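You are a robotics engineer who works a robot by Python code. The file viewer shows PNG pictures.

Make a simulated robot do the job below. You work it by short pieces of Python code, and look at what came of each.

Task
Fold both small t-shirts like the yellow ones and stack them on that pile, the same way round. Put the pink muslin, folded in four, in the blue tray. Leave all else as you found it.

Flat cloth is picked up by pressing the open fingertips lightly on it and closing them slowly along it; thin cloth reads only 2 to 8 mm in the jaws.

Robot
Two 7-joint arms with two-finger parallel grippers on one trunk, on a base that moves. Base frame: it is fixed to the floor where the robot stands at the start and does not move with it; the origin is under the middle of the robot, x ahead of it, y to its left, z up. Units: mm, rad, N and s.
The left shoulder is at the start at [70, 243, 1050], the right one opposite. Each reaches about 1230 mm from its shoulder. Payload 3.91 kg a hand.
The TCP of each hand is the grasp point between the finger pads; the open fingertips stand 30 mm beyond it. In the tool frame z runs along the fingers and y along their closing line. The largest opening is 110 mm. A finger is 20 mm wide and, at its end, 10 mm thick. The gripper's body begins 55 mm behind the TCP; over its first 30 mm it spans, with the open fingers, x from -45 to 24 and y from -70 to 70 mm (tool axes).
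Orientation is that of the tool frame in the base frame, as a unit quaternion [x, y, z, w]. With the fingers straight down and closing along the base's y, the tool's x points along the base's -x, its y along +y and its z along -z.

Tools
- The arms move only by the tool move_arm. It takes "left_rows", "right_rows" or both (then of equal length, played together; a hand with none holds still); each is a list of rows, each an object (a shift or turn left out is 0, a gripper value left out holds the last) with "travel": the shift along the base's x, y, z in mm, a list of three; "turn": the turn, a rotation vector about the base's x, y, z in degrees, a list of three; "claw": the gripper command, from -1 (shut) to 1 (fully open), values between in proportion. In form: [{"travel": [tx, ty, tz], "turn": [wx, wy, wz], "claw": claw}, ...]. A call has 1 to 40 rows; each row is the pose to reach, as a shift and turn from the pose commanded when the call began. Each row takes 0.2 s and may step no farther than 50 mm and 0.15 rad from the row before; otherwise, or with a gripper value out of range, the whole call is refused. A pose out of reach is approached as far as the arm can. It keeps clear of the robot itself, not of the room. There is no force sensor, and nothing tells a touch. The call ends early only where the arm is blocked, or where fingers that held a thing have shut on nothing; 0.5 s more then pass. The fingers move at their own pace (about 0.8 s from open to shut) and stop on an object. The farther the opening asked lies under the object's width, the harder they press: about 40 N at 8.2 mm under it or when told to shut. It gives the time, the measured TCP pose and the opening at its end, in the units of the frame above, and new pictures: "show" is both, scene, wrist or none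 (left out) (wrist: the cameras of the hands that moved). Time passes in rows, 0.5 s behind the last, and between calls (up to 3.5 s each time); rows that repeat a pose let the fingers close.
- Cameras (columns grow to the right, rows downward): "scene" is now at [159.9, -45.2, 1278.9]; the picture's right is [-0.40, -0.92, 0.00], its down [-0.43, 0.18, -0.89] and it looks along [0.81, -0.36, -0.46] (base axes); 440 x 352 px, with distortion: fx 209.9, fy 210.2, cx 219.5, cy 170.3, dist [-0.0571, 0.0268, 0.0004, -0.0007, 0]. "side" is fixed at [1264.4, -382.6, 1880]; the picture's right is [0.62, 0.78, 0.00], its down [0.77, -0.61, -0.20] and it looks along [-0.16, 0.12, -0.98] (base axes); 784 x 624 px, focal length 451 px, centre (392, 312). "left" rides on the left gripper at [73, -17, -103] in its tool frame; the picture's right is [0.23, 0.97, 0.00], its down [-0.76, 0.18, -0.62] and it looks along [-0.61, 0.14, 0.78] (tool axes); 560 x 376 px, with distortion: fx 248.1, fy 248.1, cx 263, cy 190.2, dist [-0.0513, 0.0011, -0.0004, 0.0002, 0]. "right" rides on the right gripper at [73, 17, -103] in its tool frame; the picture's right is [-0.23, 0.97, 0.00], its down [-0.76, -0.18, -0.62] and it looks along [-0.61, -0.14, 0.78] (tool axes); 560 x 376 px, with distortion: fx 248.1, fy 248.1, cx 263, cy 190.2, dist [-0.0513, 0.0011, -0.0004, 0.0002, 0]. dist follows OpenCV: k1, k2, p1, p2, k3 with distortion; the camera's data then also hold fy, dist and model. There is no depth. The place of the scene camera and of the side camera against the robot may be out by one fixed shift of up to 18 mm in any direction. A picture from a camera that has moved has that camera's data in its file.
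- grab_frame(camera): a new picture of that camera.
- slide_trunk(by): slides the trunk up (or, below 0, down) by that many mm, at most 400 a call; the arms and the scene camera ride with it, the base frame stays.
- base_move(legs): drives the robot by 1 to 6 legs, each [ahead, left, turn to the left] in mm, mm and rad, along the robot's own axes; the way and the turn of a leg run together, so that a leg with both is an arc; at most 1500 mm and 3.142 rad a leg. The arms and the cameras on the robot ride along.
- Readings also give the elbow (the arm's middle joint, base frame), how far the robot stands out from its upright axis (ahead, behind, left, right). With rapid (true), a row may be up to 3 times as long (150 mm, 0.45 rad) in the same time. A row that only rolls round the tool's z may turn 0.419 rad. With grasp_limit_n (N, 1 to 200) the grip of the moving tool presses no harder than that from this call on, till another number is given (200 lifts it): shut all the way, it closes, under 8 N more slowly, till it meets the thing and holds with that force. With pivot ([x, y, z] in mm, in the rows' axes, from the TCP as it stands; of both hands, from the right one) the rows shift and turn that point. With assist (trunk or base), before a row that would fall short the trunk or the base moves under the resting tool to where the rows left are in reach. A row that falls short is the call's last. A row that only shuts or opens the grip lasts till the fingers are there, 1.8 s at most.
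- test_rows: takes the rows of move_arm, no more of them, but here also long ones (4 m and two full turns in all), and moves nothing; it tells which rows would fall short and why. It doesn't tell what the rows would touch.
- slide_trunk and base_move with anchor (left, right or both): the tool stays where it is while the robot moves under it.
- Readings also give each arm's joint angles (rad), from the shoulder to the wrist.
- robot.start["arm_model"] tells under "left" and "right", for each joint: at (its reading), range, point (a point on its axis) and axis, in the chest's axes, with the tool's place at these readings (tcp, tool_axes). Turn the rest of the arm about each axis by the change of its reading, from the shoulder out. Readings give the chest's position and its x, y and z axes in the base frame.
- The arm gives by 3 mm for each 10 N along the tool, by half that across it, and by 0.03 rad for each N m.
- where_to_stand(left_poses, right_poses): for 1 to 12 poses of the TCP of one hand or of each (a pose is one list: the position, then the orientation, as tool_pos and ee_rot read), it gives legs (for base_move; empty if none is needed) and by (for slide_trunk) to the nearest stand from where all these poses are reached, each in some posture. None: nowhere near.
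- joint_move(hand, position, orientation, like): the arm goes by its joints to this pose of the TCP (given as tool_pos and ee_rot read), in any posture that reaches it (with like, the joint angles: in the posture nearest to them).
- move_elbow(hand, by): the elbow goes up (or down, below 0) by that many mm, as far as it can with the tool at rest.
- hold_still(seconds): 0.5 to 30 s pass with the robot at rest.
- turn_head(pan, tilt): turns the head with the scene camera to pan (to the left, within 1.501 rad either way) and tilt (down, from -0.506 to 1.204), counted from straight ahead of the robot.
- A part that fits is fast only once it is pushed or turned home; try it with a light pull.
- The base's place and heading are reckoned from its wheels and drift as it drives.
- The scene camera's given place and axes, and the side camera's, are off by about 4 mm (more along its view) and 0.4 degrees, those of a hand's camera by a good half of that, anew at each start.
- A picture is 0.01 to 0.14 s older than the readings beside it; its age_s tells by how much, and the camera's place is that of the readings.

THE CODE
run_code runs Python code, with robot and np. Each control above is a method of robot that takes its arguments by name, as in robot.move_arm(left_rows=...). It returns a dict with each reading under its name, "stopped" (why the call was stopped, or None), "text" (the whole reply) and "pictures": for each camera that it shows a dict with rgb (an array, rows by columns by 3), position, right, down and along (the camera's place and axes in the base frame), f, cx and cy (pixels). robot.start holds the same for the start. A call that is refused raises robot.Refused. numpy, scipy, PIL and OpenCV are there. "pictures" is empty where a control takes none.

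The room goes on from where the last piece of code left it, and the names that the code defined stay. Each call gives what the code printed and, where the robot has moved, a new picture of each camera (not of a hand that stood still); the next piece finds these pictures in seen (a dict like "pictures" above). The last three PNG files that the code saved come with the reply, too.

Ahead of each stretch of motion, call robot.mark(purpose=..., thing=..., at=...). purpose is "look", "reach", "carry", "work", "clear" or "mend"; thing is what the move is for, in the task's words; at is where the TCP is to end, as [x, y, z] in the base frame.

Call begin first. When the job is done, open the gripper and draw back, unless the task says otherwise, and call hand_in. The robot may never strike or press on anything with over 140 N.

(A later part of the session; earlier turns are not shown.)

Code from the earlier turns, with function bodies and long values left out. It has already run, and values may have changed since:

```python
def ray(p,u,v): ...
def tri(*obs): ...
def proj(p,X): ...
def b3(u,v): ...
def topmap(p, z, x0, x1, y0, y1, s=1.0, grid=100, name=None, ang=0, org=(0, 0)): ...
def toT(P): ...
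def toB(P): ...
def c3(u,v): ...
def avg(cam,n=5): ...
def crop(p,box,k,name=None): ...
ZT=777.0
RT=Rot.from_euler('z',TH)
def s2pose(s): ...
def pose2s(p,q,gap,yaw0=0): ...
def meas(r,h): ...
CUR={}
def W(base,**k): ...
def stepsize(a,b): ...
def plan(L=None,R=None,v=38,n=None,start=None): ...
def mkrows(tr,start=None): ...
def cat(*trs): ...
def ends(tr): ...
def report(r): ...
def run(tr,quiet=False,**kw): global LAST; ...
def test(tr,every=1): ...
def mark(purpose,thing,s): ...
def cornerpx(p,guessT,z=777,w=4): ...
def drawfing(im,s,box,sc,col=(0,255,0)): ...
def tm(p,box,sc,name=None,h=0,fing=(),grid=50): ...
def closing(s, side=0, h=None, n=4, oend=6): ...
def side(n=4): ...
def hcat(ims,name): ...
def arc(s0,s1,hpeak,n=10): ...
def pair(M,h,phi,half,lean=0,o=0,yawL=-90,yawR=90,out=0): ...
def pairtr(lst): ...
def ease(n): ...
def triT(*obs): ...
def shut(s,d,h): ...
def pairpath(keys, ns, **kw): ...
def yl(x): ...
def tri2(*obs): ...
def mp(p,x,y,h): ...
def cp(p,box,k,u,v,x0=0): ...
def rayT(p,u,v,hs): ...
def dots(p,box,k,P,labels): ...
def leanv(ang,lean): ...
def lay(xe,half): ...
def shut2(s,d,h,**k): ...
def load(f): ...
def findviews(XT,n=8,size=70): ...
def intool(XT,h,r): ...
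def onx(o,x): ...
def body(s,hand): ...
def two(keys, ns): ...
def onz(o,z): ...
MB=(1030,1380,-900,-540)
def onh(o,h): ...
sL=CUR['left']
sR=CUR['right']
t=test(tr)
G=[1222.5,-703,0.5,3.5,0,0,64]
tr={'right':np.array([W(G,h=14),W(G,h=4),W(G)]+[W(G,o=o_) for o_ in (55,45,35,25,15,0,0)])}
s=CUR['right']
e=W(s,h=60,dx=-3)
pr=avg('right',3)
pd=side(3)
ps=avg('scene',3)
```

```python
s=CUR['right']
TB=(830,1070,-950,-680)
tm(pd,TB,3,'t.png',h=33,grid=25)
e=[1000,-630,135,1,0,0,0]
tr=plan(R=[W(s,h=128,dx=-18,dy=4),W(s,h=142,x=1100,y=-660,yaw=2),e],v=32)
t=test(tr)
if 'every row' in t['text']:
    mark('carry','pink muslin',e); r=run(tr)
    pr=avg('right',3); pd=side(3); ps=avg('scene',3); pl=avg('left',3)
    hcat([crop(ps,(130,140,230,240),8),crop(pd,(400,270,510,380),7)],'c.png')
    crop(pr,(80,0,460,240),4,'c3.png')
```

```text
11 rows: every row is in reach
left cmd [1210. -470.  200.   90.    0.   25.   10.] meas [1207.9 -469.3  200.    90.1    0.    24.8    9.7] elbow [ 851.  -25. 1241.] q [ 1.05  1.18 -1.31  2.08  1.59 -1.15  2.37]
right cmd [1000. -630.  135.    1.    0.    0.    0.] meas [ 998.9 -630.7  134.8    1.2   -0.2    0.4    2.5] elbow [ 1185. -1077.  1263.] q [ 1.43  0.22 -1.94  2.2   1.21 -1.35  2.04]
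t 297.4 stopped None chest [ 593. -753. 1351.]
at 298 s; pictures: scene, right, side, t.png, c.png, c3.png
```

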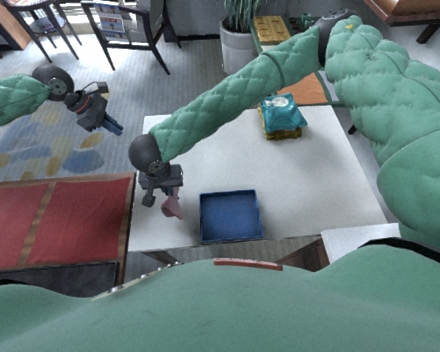

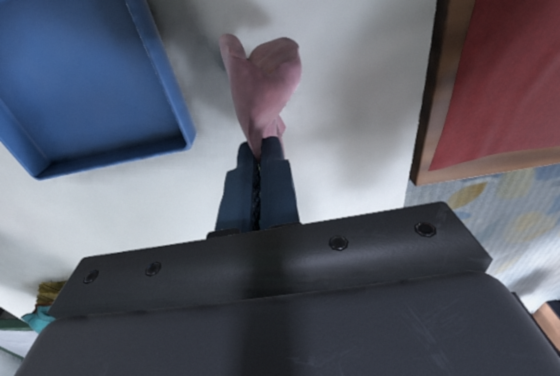

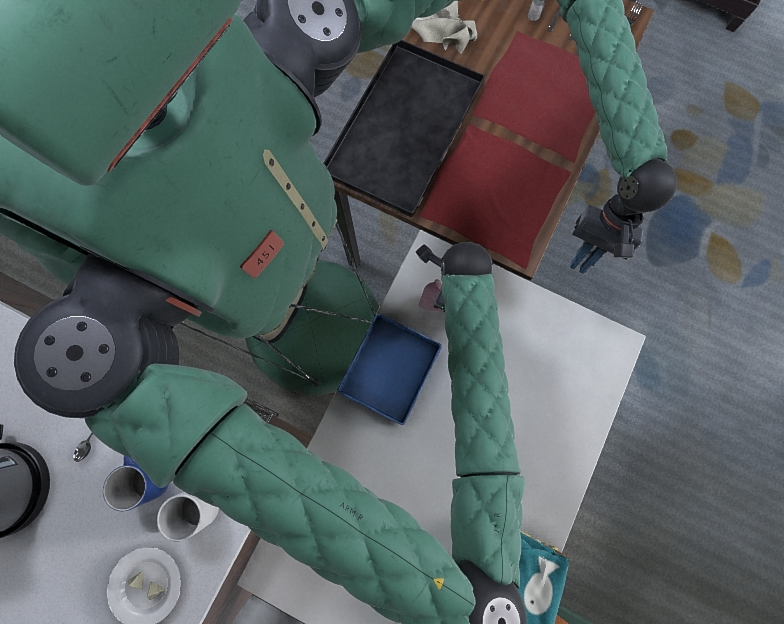

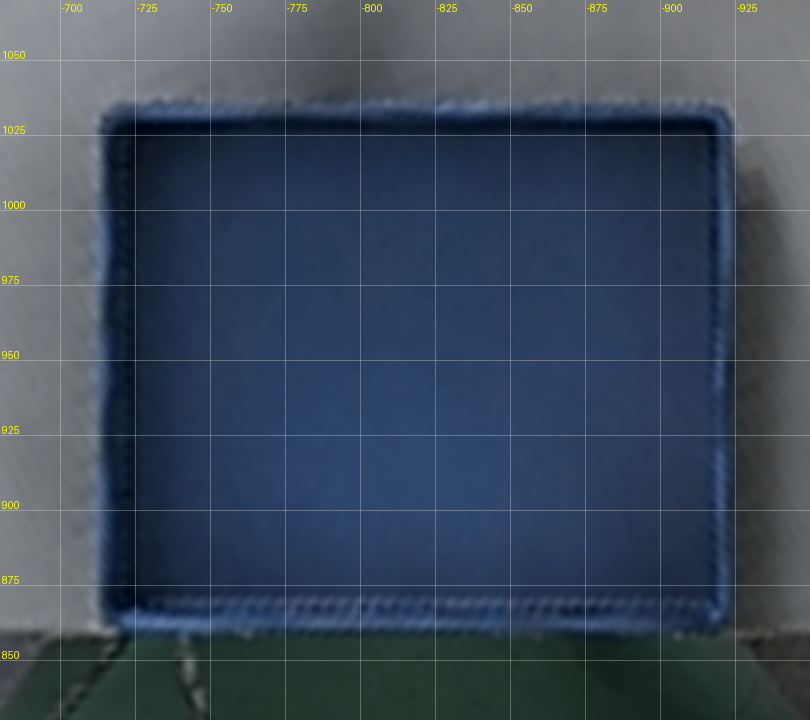

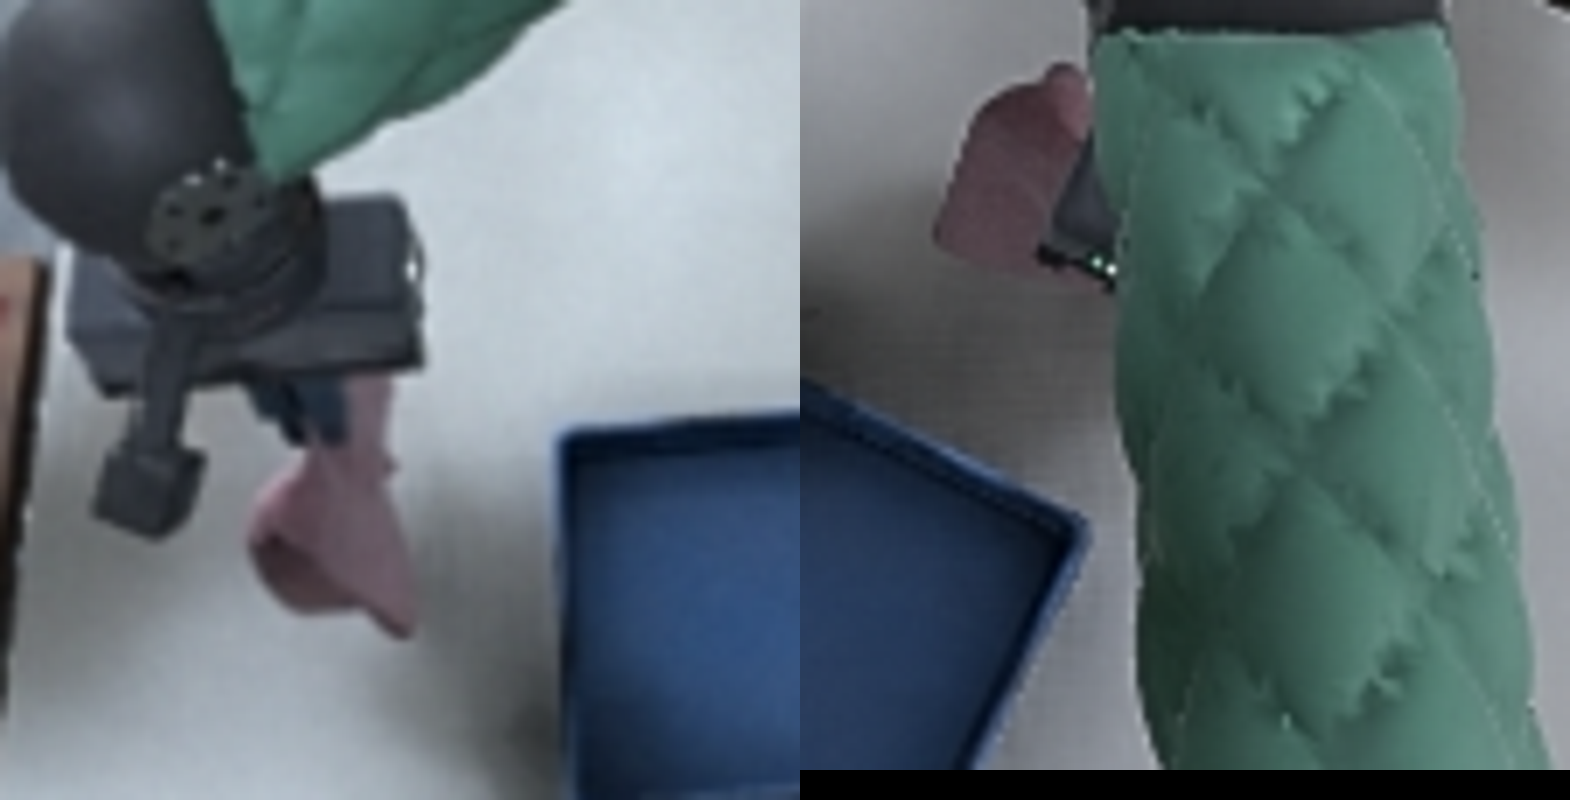

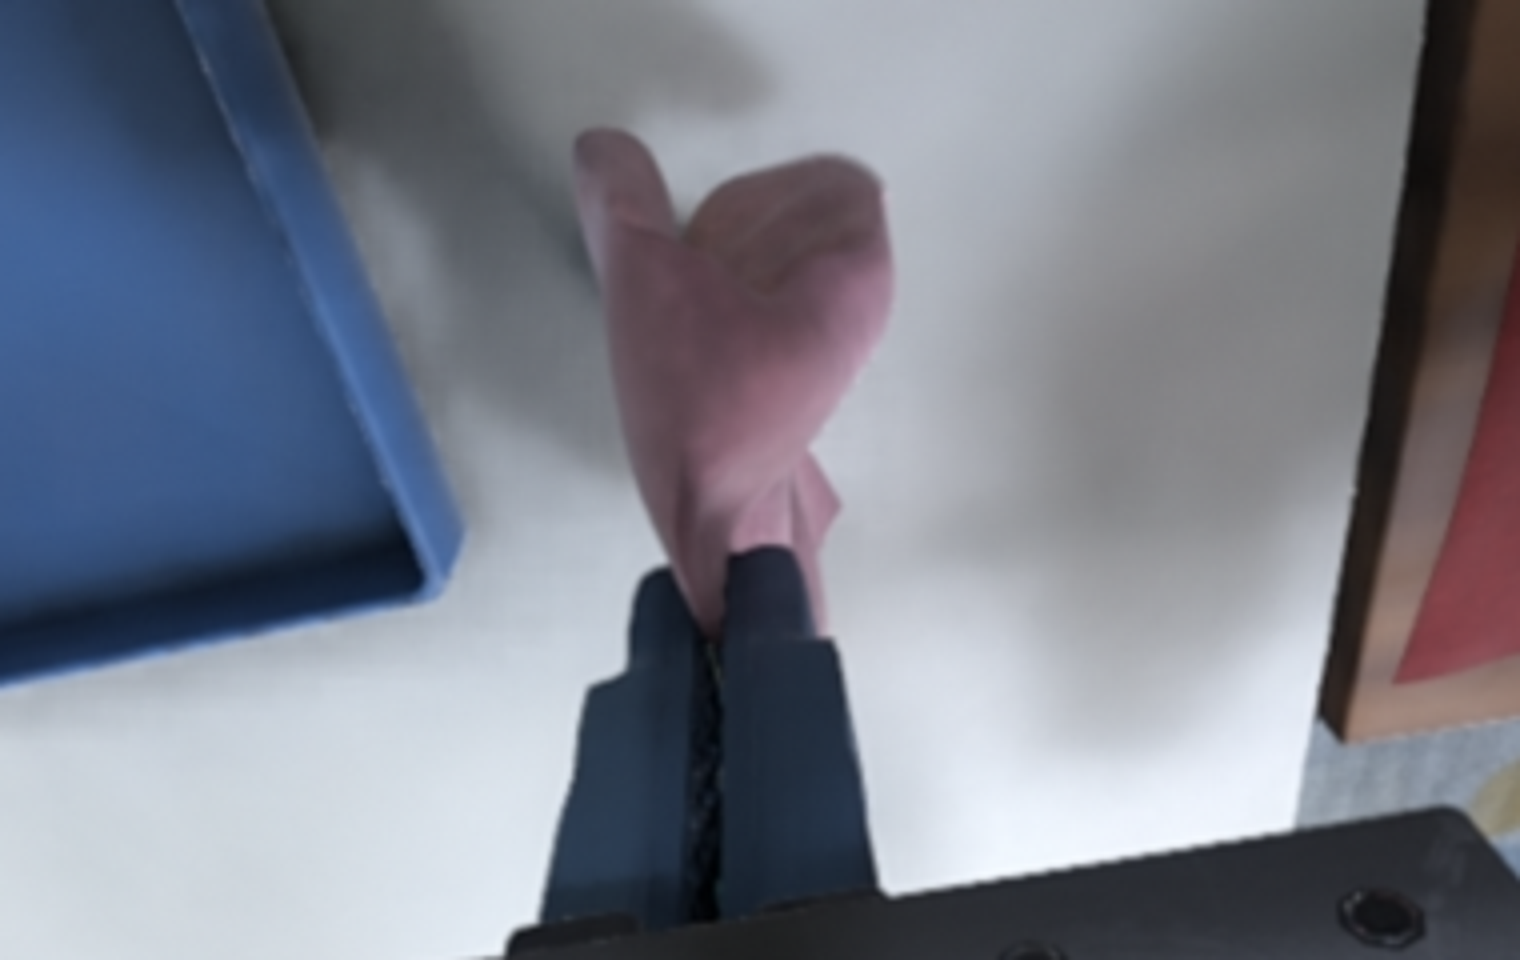

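```python
ps=avg('scene',8); pr=avg('right',6); pd=side(6)
a=crop(ps,(152,180,192,226),20); b=crop(pr,(205,20,315,160),7)
hcat([a,b],'c.png')
def sc(u_,v_): 
    q=cp(ps,(130,140,230,240),8,u_,v_); return (q[0],q[1]+2.0,q[2])
BX=(80,0,460,240)
print('apex',tri2(cp(pr,BX,4,682,240),sc(355,603)))
print('right near corner',tri2(cp(pr,BX,4,603,128),sc(405,638)))
print('left lobe',tri2(cp(pr,BX,4,835,153),sc(295,610)))
print('left lobe side',tri2(cp(pr,BX,4,890,260),sc(248,545)))
print('tip check',mp(ps,998.9,-630.7,134.8)[1:],sc(325,445)[1:])
```

```text
apex (array([ 957.4, -631.4,   45.6]), [6.9, 6.9])
right near corner (array([ 941.6, -647.3,   23.8]), [1.1, 1.1])
left lobe (array([ 955.5, -600.3,   30.9]), [1.2, 1.2])
left lobe side (array([ 959.6, -598.2,  108.1]), [2.5, 2.5])
tip check (np.float64(172.00517997379856), np.float64(191.7531883105977)) (172.1875, 195.1875)
at 298 s; pictures: c.png
```

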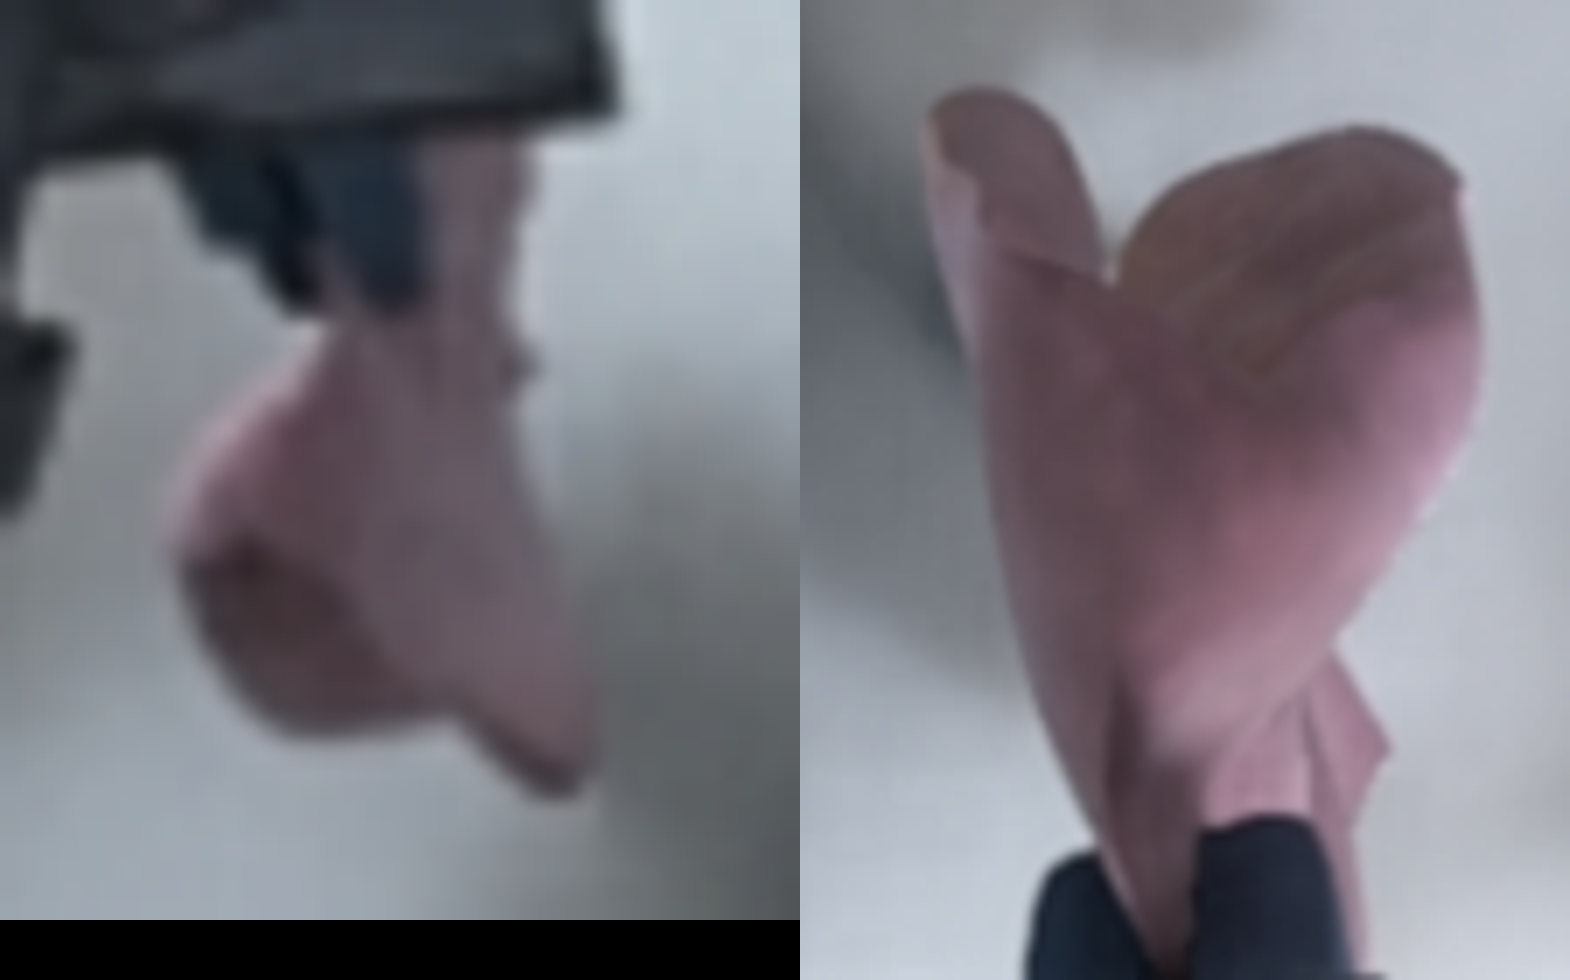

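```python
e=[950,-846,19,0,0,-27,0]
tr=plan(R=[[958,-672,124,0,0,-4,0],[950,-745,110,0,0,-12,0],[950,-800,82,0,0,-20,0],[950,-833,47,0,0,-25,0],e],n=[3,3,3,3,3])
print(min(body(s_,'right')[:,2].min() for s_ in tr['right']))
t=test(tr)
YB=(840,1060,-940,-690)
if 'every row' in t['text']:
    mark('carry','pink muslin',e); r=run(tr)
    pr=avg('right',3); pd=side(3); ps=avg('scene',5)
    hcat([tm(pr,YB,3,h=9,grid=25),tm(pd,YB,3,h=9,grid=25)],'c.png')
    hcat([crop(ps,(185,175,275,250),9),crop(pr,(150,0,480,240),3)],'c3.png')
```

```text
62.95621957424294
15 rows: every row is in reach
left cmd [1210. -470.  200.   90.    0.   25.   10.] meas [1207.9 -469.7  200.    90.1    0.    24.8    9.7] elbow [ 850.  -25. 1241.] q [ 1.05  1.18 -1.31  2.07  1.59 -1.15  2.36]
right cmd [ 950. -846.   19.    0.    0.  -27.    0.] meas [ 948.8 -847.    19.6    0.1   -0.1  -26.9    2.5] elbow [  996. -1397.  1209.] q [ 1.22  0.9  -2.19  2.38  0.59 -0.73  1.82]
t 301.6 stopped None chest [ 591. -757. 1352.]
at 302 s; pictures: scene, right, side, c.png, c3.png
```

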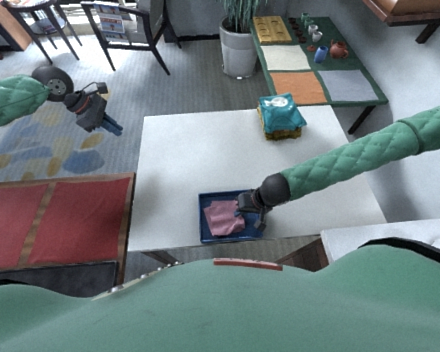

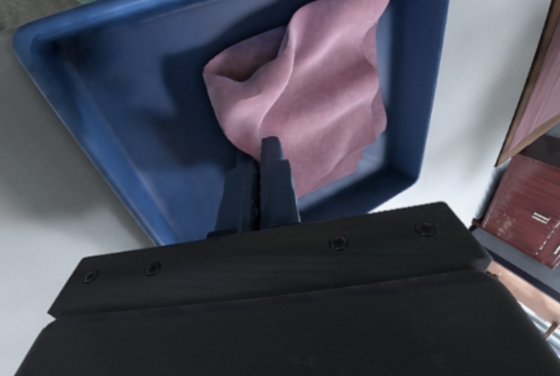

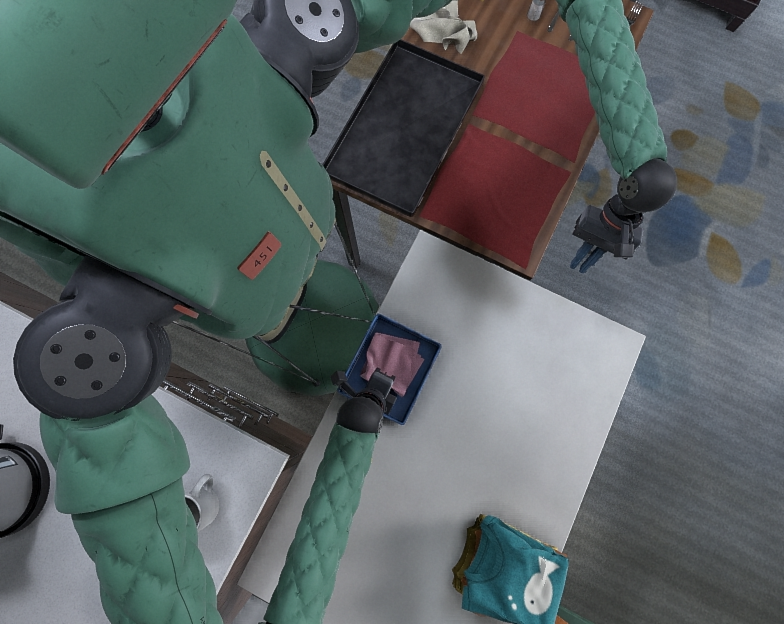

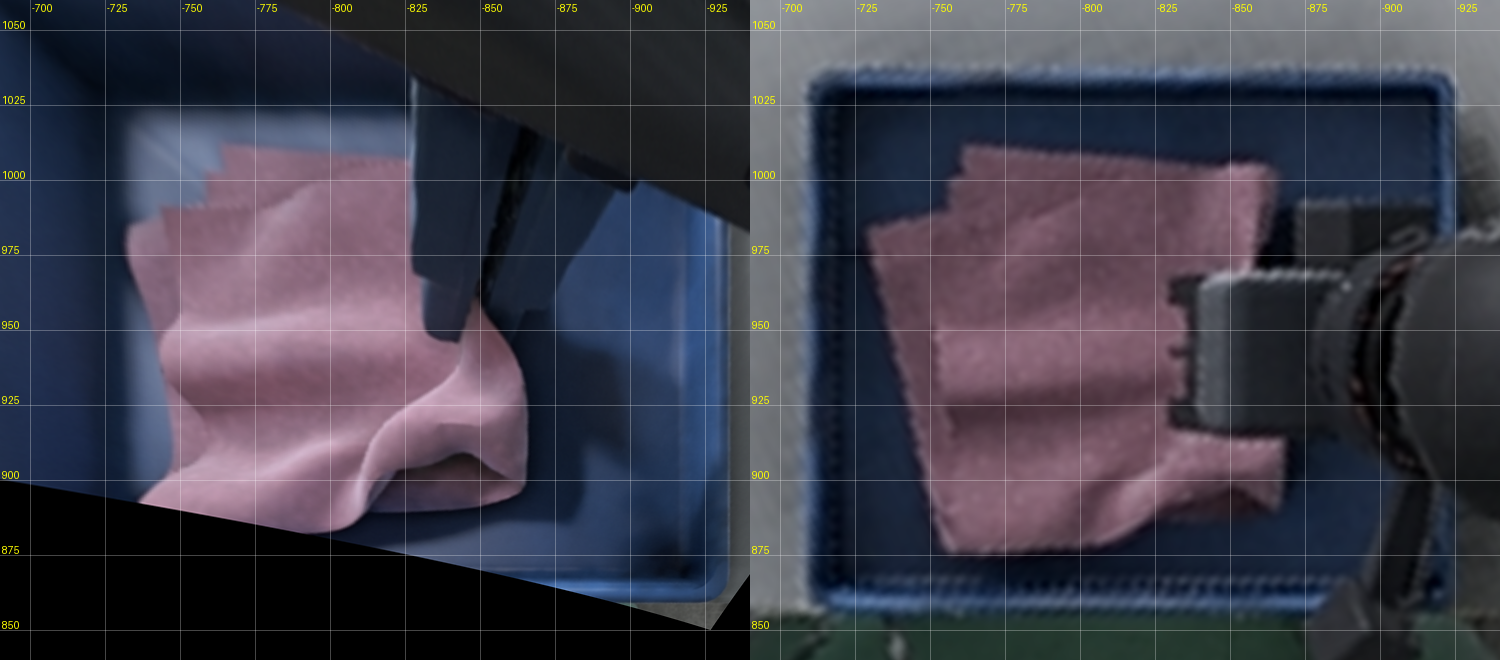

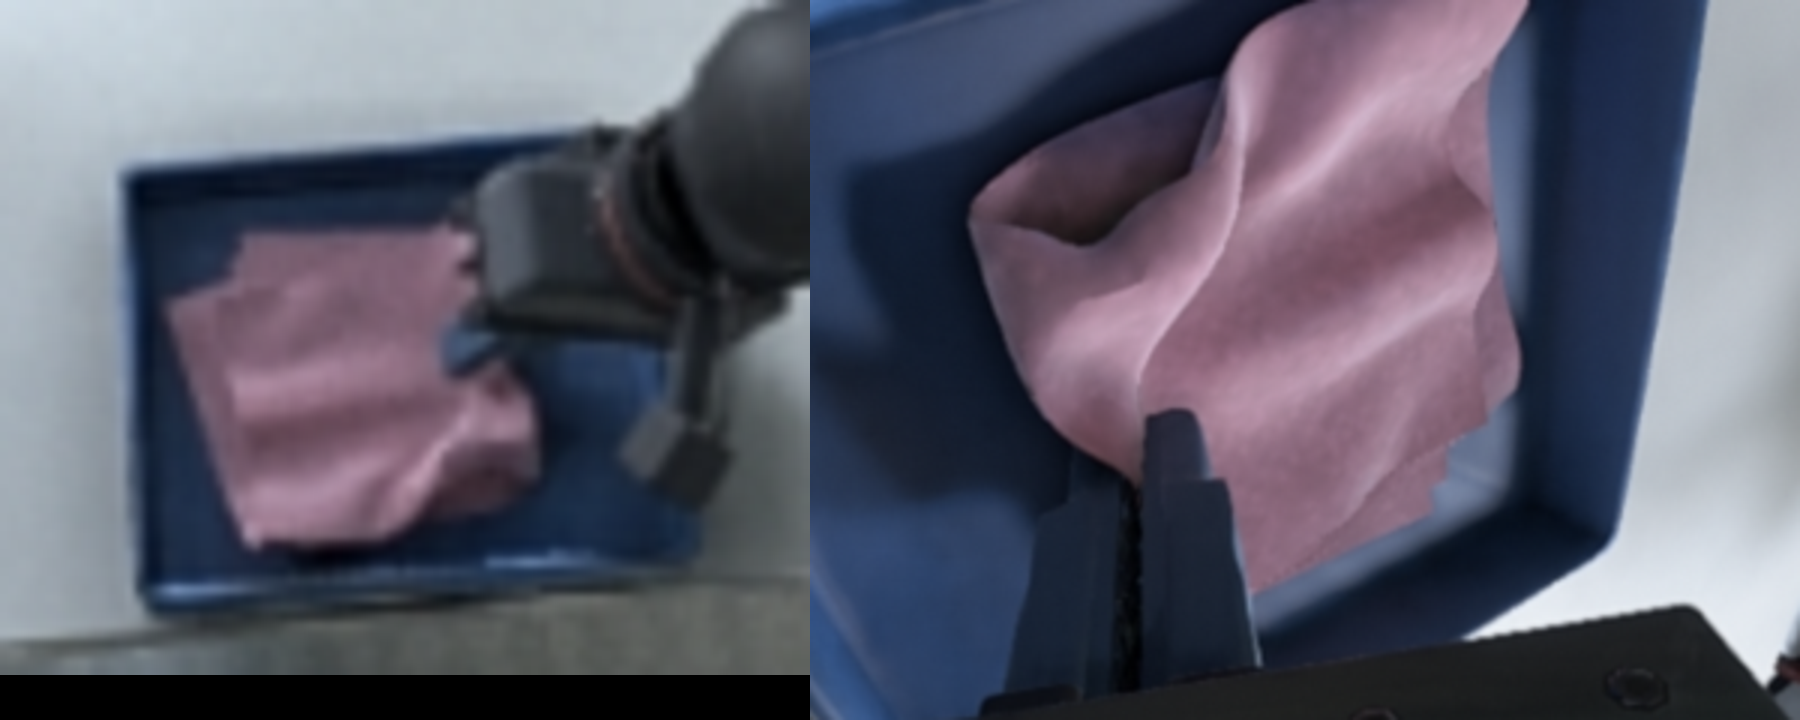

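```python
s=CUR['right']
rows_=np.array([[951,-852,18,0,0,-28,0],[951,-858,17,0,0,-28,0],[951,-859,19,0,0,-27,14],[951,-862,21,0,0,-25,22],[951,-872,36,0,0,-22,22],[952,-882,62,2,0,-19,22],[956,-882,92,8,0,-16,20],[962,-872,112,15,0,-15,16],[968,-860,120,22,0,-15,12]],float)
def rimgap(s_):
    # least room between the right finger's outer side and the tray's right wall
    p_,R_=s2pose(s_); g=[]
    for z_ in np.arange(30,-50,-2.):
        w=s_[6]/2+(10 if z_>10 else 21)
        X_=toT(p_+R_.apply([0,-w,z_])); 
        if X_[2]-ZT<36: g.append(X_[1]+917)
    return round(min(g),1) if g else None
print([rimgap(q) for q in rows_],[body(q,'right')[:,2].min().round() for q in rows_])
tr={'right':rows_}
t=test(tr)
if 'every row' in t['text']:
    mark('clear','pink muslin',rows_[-1]); r=run(tr)
    pr=avg('right',3); pd=side(4); ps=avg('scene',5)
    hcat([tm(pr,YB,3,h=9,grid=25),tm(pd,YB,3,h=9,grid=25)],'c.png')
    hcat([crop(ps,(185,175,275,250),9),crop(pr,(150,0,480,240),3)],'c3.png')
```

```text
[np.float64(32.4), np.float64(25.4), np.float64(18.5), np.float64(13.3), np.float64(22.5), None, None, None, None] [np.float64(60.0), np.float64(59.0), np.float64(63.0), np.float64(68.0), np.float64(89.0), np.float64(119.0), np.float64(154.0), np.float64(175.0), np.float64(183.0)]
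9 rows: every row is in reach
left cmd [1210. -470.  200.   90.    0.   25.   10.] meas [1208.1 -469.7  199.8   90.1    0.    24.8    9.7] elbow [ 850.  -25. 1241.] q [ 1.05  1.18 -1.31  2.08  1.59 -1.15  2.36]
right cmd [ 968. -860.  120.   22.    0.  -15.   12.] meas [ 967.2 -860.5  120.3   22.1   -0.1  -14.6   12.2] elbow [ 1042. -1377.  1295.] q [ 1.48  0.84 -2.19  2.52  0.86 -1.    1.47]
t 303.9 stopped None chest [ 592. -756. 1351.]
at 304 s; pictures: scene, right, side, c.png, c3.png
```

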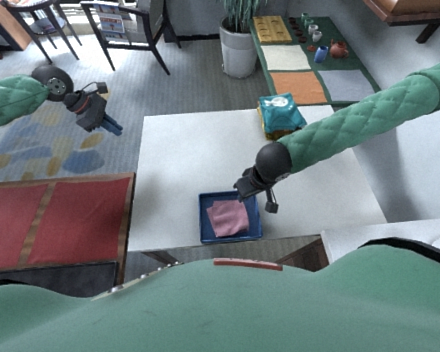

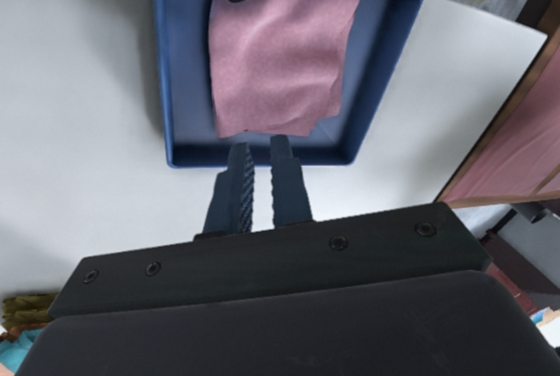

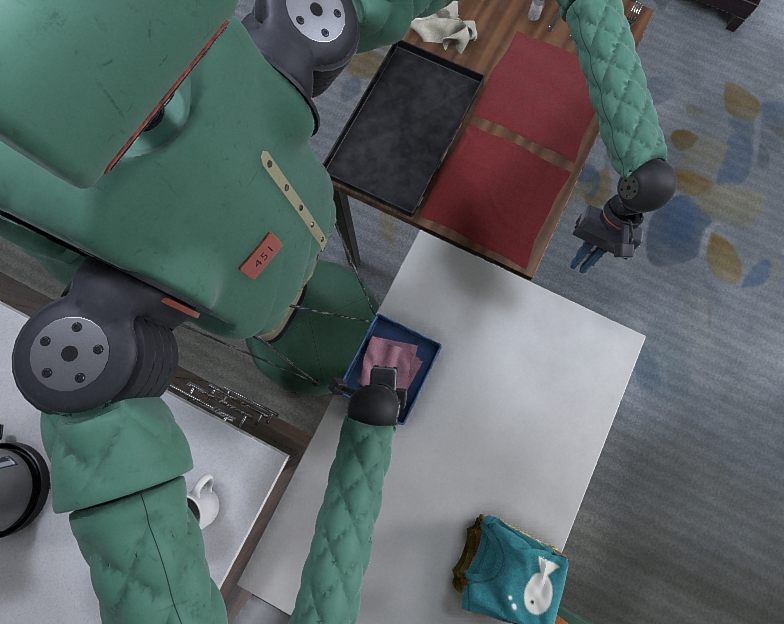

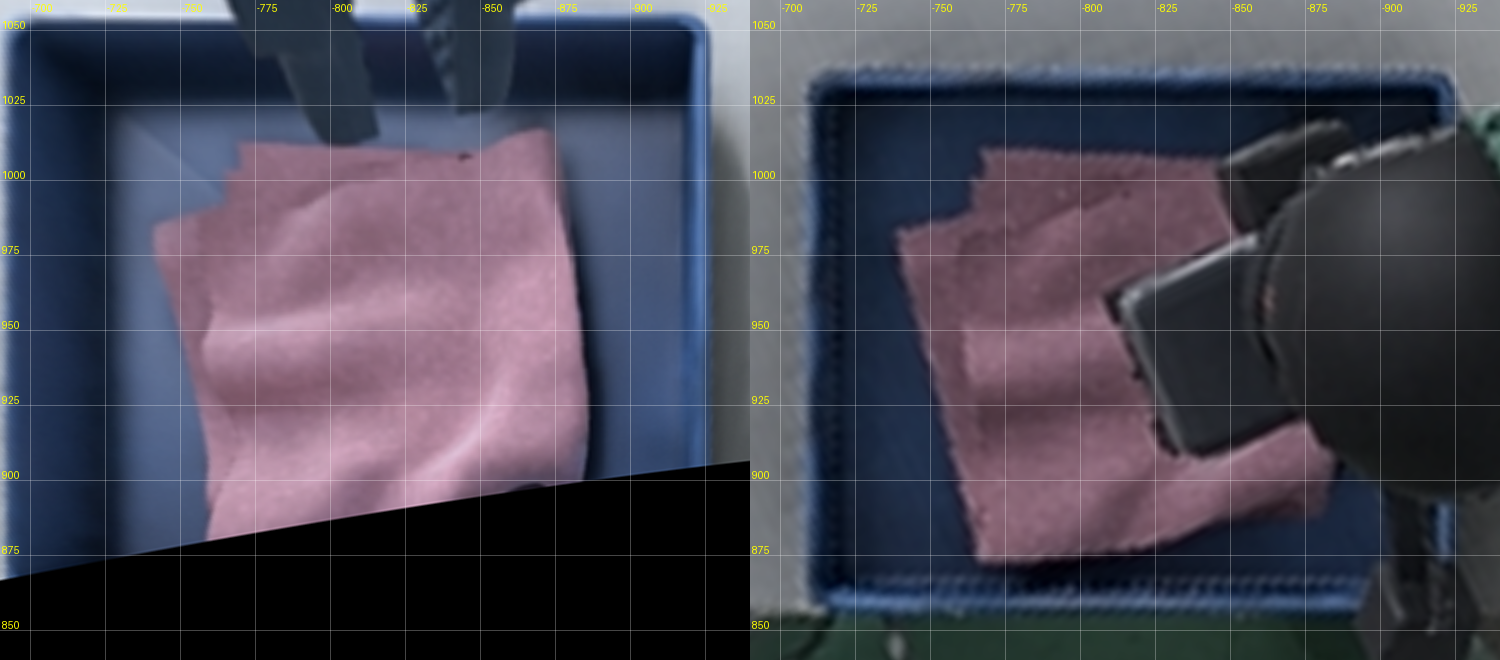

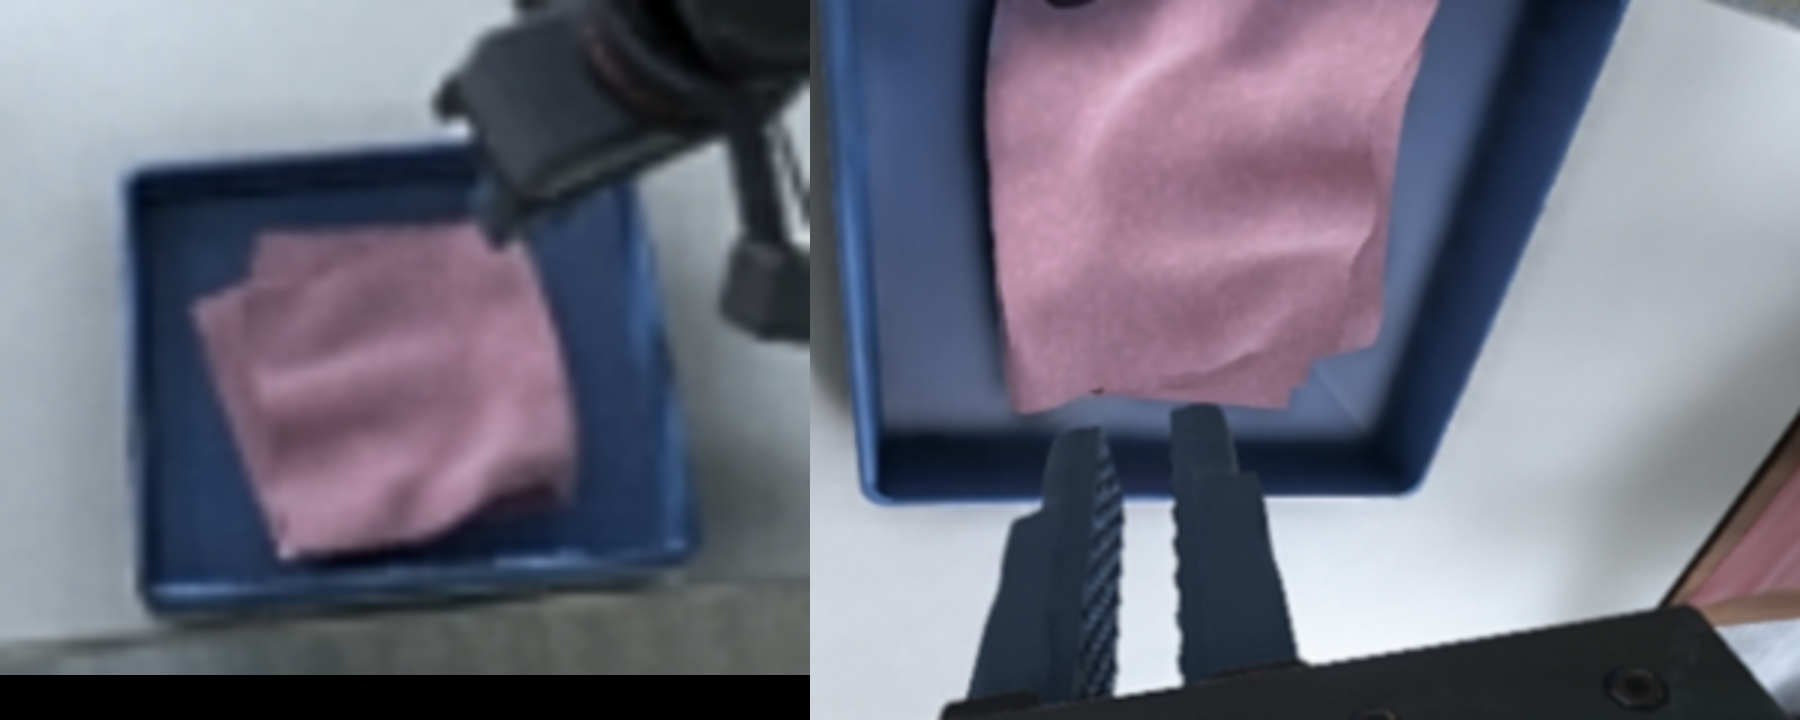

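```python
from scipy.spatial import cKDTree
def cloud(s_,hand,fing=True):
    p_,R_=s2pose(s_); cy=-17 if hand=='left' else 17; P_=[]
    def bx(x0,x1,y0,y1,z0,z1,st=5):
        g=np.stack(np.meshgrid(np.linspace(x0,x1,int((x1-x0)/st)+2),np.linspace(y0,y1,int((y1-y0)/st)+2),np.linspace(z0,z1,int((z1-z0)/st)+2)),-1).reshape(-1,3); P_.append(g)
    bx(-45,24,-70,70,-85,-55); bx(-58,30,-62,62,-135,-85); bx(-45,45,-45,45,-260,-135); bx(30,95,cy-20,cy+20,-128,-85)
    if fing:
        o_=s_[6]/2
        for sg in (1,-1):
            a_,b_=sorted((sg*o_,sg*(o_+10))); bx(-10,10,a_,b_,10,30,2)
            a_,b_=sorted((sg*o_,sg*(o_+21))); bx(-10,10,a_,b_,-55,10,2)
    X_=RT.inv().apply(p_+R_.apply(np.vstack(P_))); X_[:,2]-=ZT; return X_
def trayclear(X_):
    lo=X_[X_[:,2]<36]
    inside=(lo[:,0]>850)&(lo[:,0]<1045)&(lo[:,1]<-700)&(lo[:,1]>-932)
    lo=lo[inside]
    return np.round([(lo[:,0]-869).min(),(1028-lo[:,0]).min(),(-720-lo[:,1]).min(),(lo[:,1]+916).min()],1)
print(toT(np.array([1000,200,0.])),RT.inv().apply([1000,200,0.]))
for PLs in ([966,-760,13,90,0,38,0],[966,-760,13,90,-8,40,0],[966,-760,13,70,-8,40,0]):
  for PRs in ([1001,-751,12,0,0,-26,0],[1001,-751,12,20,0,-28,0],[1001,-751,13,0,0,-32,0]):
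    A_=cloud(PLs,'left'); B_=cloud(PRs,'right')
    A2=cloud(PLs,'left',False); B2=cloud(PRs,'right',False)
    print(PLs,PRs,cKDTree(A_).query(B_)[0].min().round(1),cKDTree(A2).query(B2)[0].min().round(1),trayclear(A_),trayclear(B_),B2[:,2].min().round())
ZB=(930,1040,-830,-715)
hcat([tm(pr,ZB,7,h=8,grid=10),tm(pd,ZB,7,h=8,grid=10)],'c.png')
```

```text
[ 990.83 -241.36    0.  ] [ 990.83 -241.36    0.  ]
[966, -760, 13, 90, 0, 38, 0] [1001, -751, 12, 0, 0, -26, 0] 0.2 0.2 [ 76.   41.   10.1 148.1] [122.   17.   22.  130.5] 58.0
[966, -760, 13, 90, 0, 38, 0] [1001, -751, 12, 20, 0, -28, 0] 0.1 1.2 [ 76.   41.   10.1 148.1] [116.7  10.4  19.7 126.8] 52.0
[966, -760, 13, 90, 0, 38, 0] [1001, -751, 13, 0, 0, -32, 0] 4.0 4.4 [ 76.   41.   10.1 148.1] [122.   17.   22.5 126.2] 48.0
[966, -760, 13, 90, -8, 40, 0] [1001, -751, 12, 0, 0, -26, 0] 2.2 2.2 [ 71.3  43.3   6.4 147.9] [122.   17.   22.  130.5] 58.0
[966, -760, 13, 90, -8, 40, 0] [1001, -751, 12, 20, 0, -28, 0] 1.3 6.7 [ 71.3  43.3   6.4 147.9] [116.7  10.4  19.7 126.8] 52.0
[966, -760, 13, 90, -8, 40, 0] [1001, -751, 13, 0, 0, -32, 0] 7.2 9.8 [ 71.3  43.3   6.4 147.9] [122.   17.   22.5 126.2] 48.0
[966, -760, 13, 70, -8, 40, 0] [1001, -751, 12, 0, 0, -26, 0] 1.1 1.1 [ 69.9  41.5  -1.2 146.5] [122.   17.   22.  130.5] 58.0
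[966, -760, 13, 70, -8, 40, 0] [1001, -751, 12, 20, 0, -28, 0] 1.0 1.0 [ 69.9  41.5  -1.2 146.5] [116.7  10.4  19.7 126.8] 52.0
[966, -760, 13, 70, -8, 40, 0] [1001, -751, 13, 0, 0, -32, 0] 4.5 4.5 [ 69.9  41.5  -1.2 146.5] [122.   17.   22.5 126.2] 48.0
at 304 s; pictures: c.png
```

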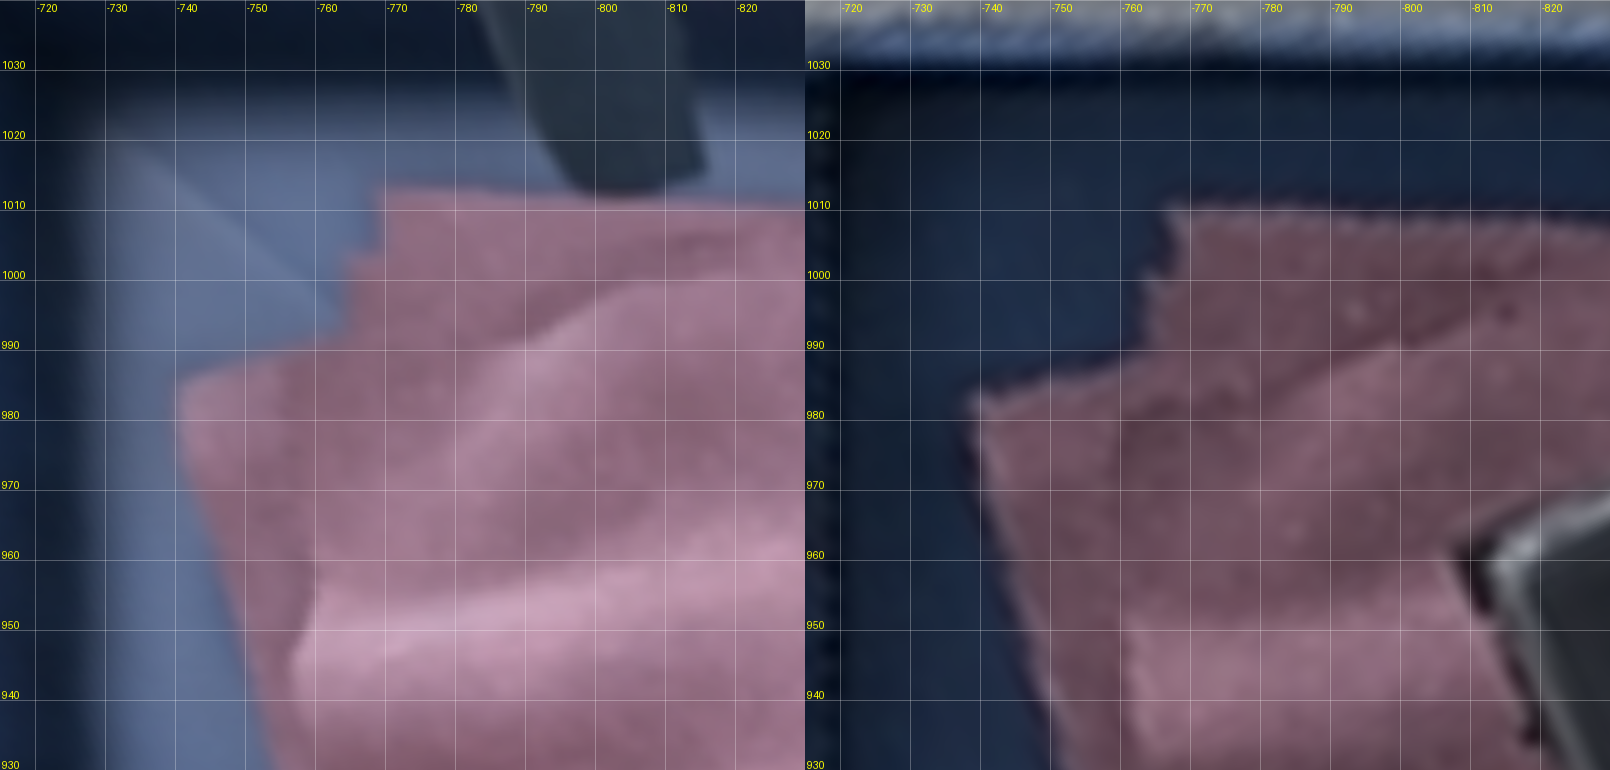

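```python
lx,ly=leanv(134,0.9)
G=[994.5,-761,3,43.8,lx,ly,39]
print(trayclear(cloud(W(G,h=8),'right')))
tr=plan(R=[W(G,h=62,dy=-12,dx=-3,ly=-2),W(G,h=24)],n=[4,3])
t=test(tr)
if 'every row' in t['text']:
    mark('mend','pink muslin',G); r=run(tr)
    pr=avg('right',4); pd=side(3)
    ZB=(930,1050,-830,-700)
    hcat([tm(pr,ZB,6,h=8,grid=10,fing=[meas(r,'right')]),tm(pr,ZB,6,h=33,grid=10,fing=[meas(r,'right')])],'c.png')
```

```text
[ 89.9  -1.5   4.5 119.1]
8 rows: every row is in reach
left cmd [1210. -470.  200.   90.    0.   25.   10.] meas [1208.1 -469.4  199.7   90.2   -0.    24.9    9.7] elbow [ 851.  -25. 1241.] q [ 1.05  1.18 -1.31  2.08  1.59 -1.15  2.36]
right cmd [ 994.5 -761.    24.    43.8   -0.6    0.6   39. ] meas [ 993.7 -761.2   24.1   43.9   -0.7    0.6   37.4] elbow [ 1163. -1167.  1258.] q [ 1.43  0.39 -2.23  2.24  0.96 -1.14  1.3 ]
t 305.9 stopped None chest [ 593. -754. 1352.]
at 306 s; pictures: scene, right, side, c.png
```

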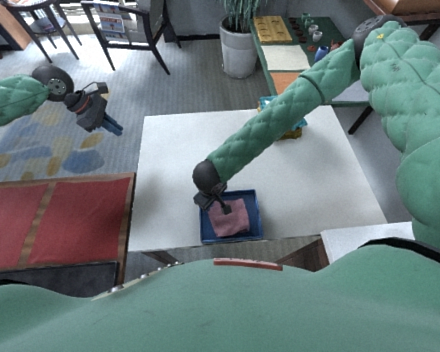

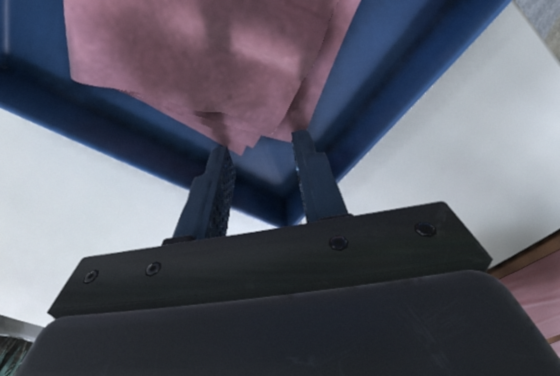

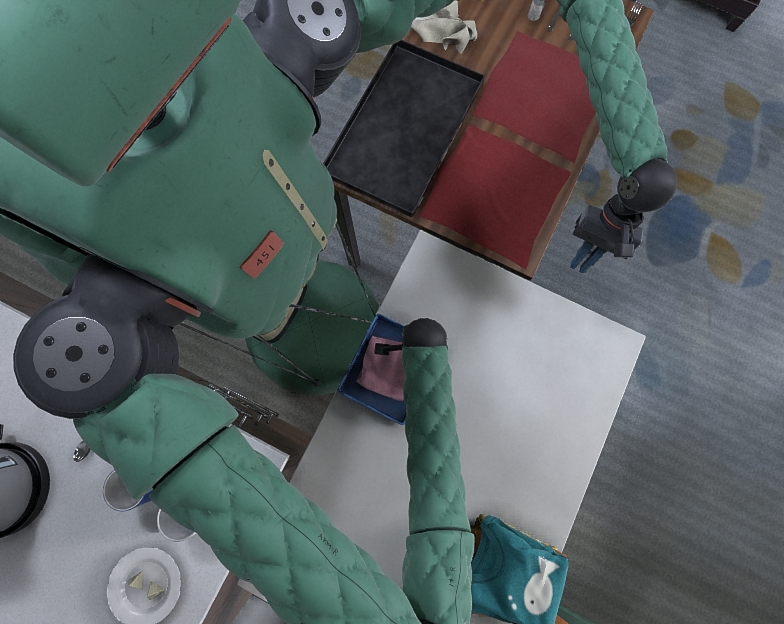

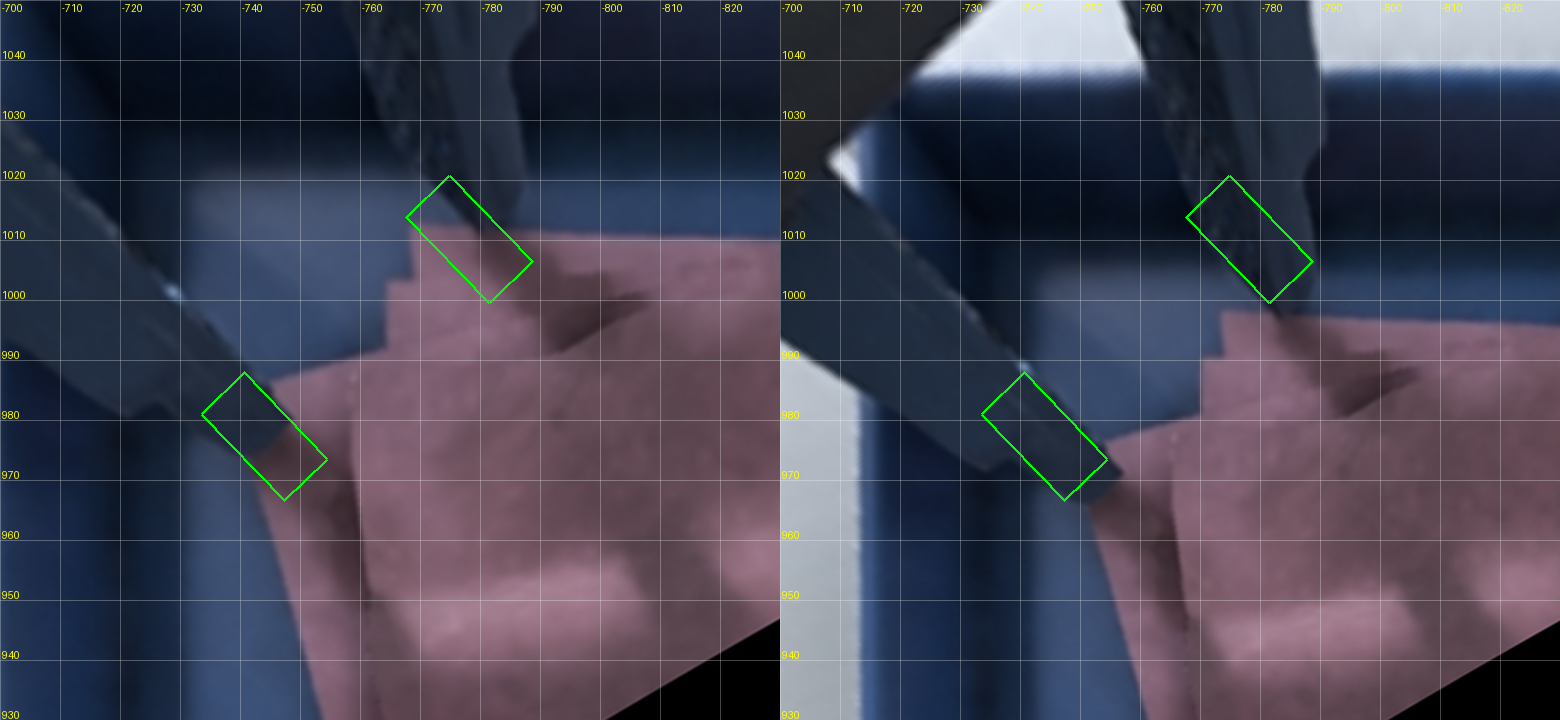

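```python
G=W(G,x=992,y=-760.5)
ey=np.array([-np.sin(np.radians(43.8)),np.cos(np.radians(43.8))])
rows_=[W(G,h=12),W(G,h=3),W(G,h=3)]
for o_,sh in ((34,1.5),(28,4.5),(22,7.5),(22,8.5)):
    rows_.append(W(G,o=o_,dx=ey[0]*sh,dy=ey[1]*sh))
mark('mend','pink muslin',rows_[-1]); r=run({'right':np.array(rows_)})
pr=avg('right',4); ps=avg('scene',4)
hcat([tm(pr,ZB,6,h=8,grid=10,fing=[meas(r,'right')]),crop(pr,(60,0,380,200),3)],'c.png')
```

```text
left cmd [1210. -470.  200.   90.    0.   25.   10.] meas [1207.8 -469.6  199.9   90.1    0.    24.8    9.7] elbow [ 851.  -25. 1241.] q [ 1.05  1.18 -1.31  2.08  1.59 -1.15  2.36]
right cmd [ 986.1 -754.4    3.    43.8   -0.6    0.6   22. ] meas [ 986.1 -755.1    9.4   44.1   -0.6    0.6   21.2] elbow [ 1162. -1159.  1241.] q [ 1.4   0.37 -2.23  2.22  0.94 -1.15  1.31]
t 307.7 stopped None chest [ 592. -755. 1352.]
at 308 s; pictures: scene, right, side, c.png
```

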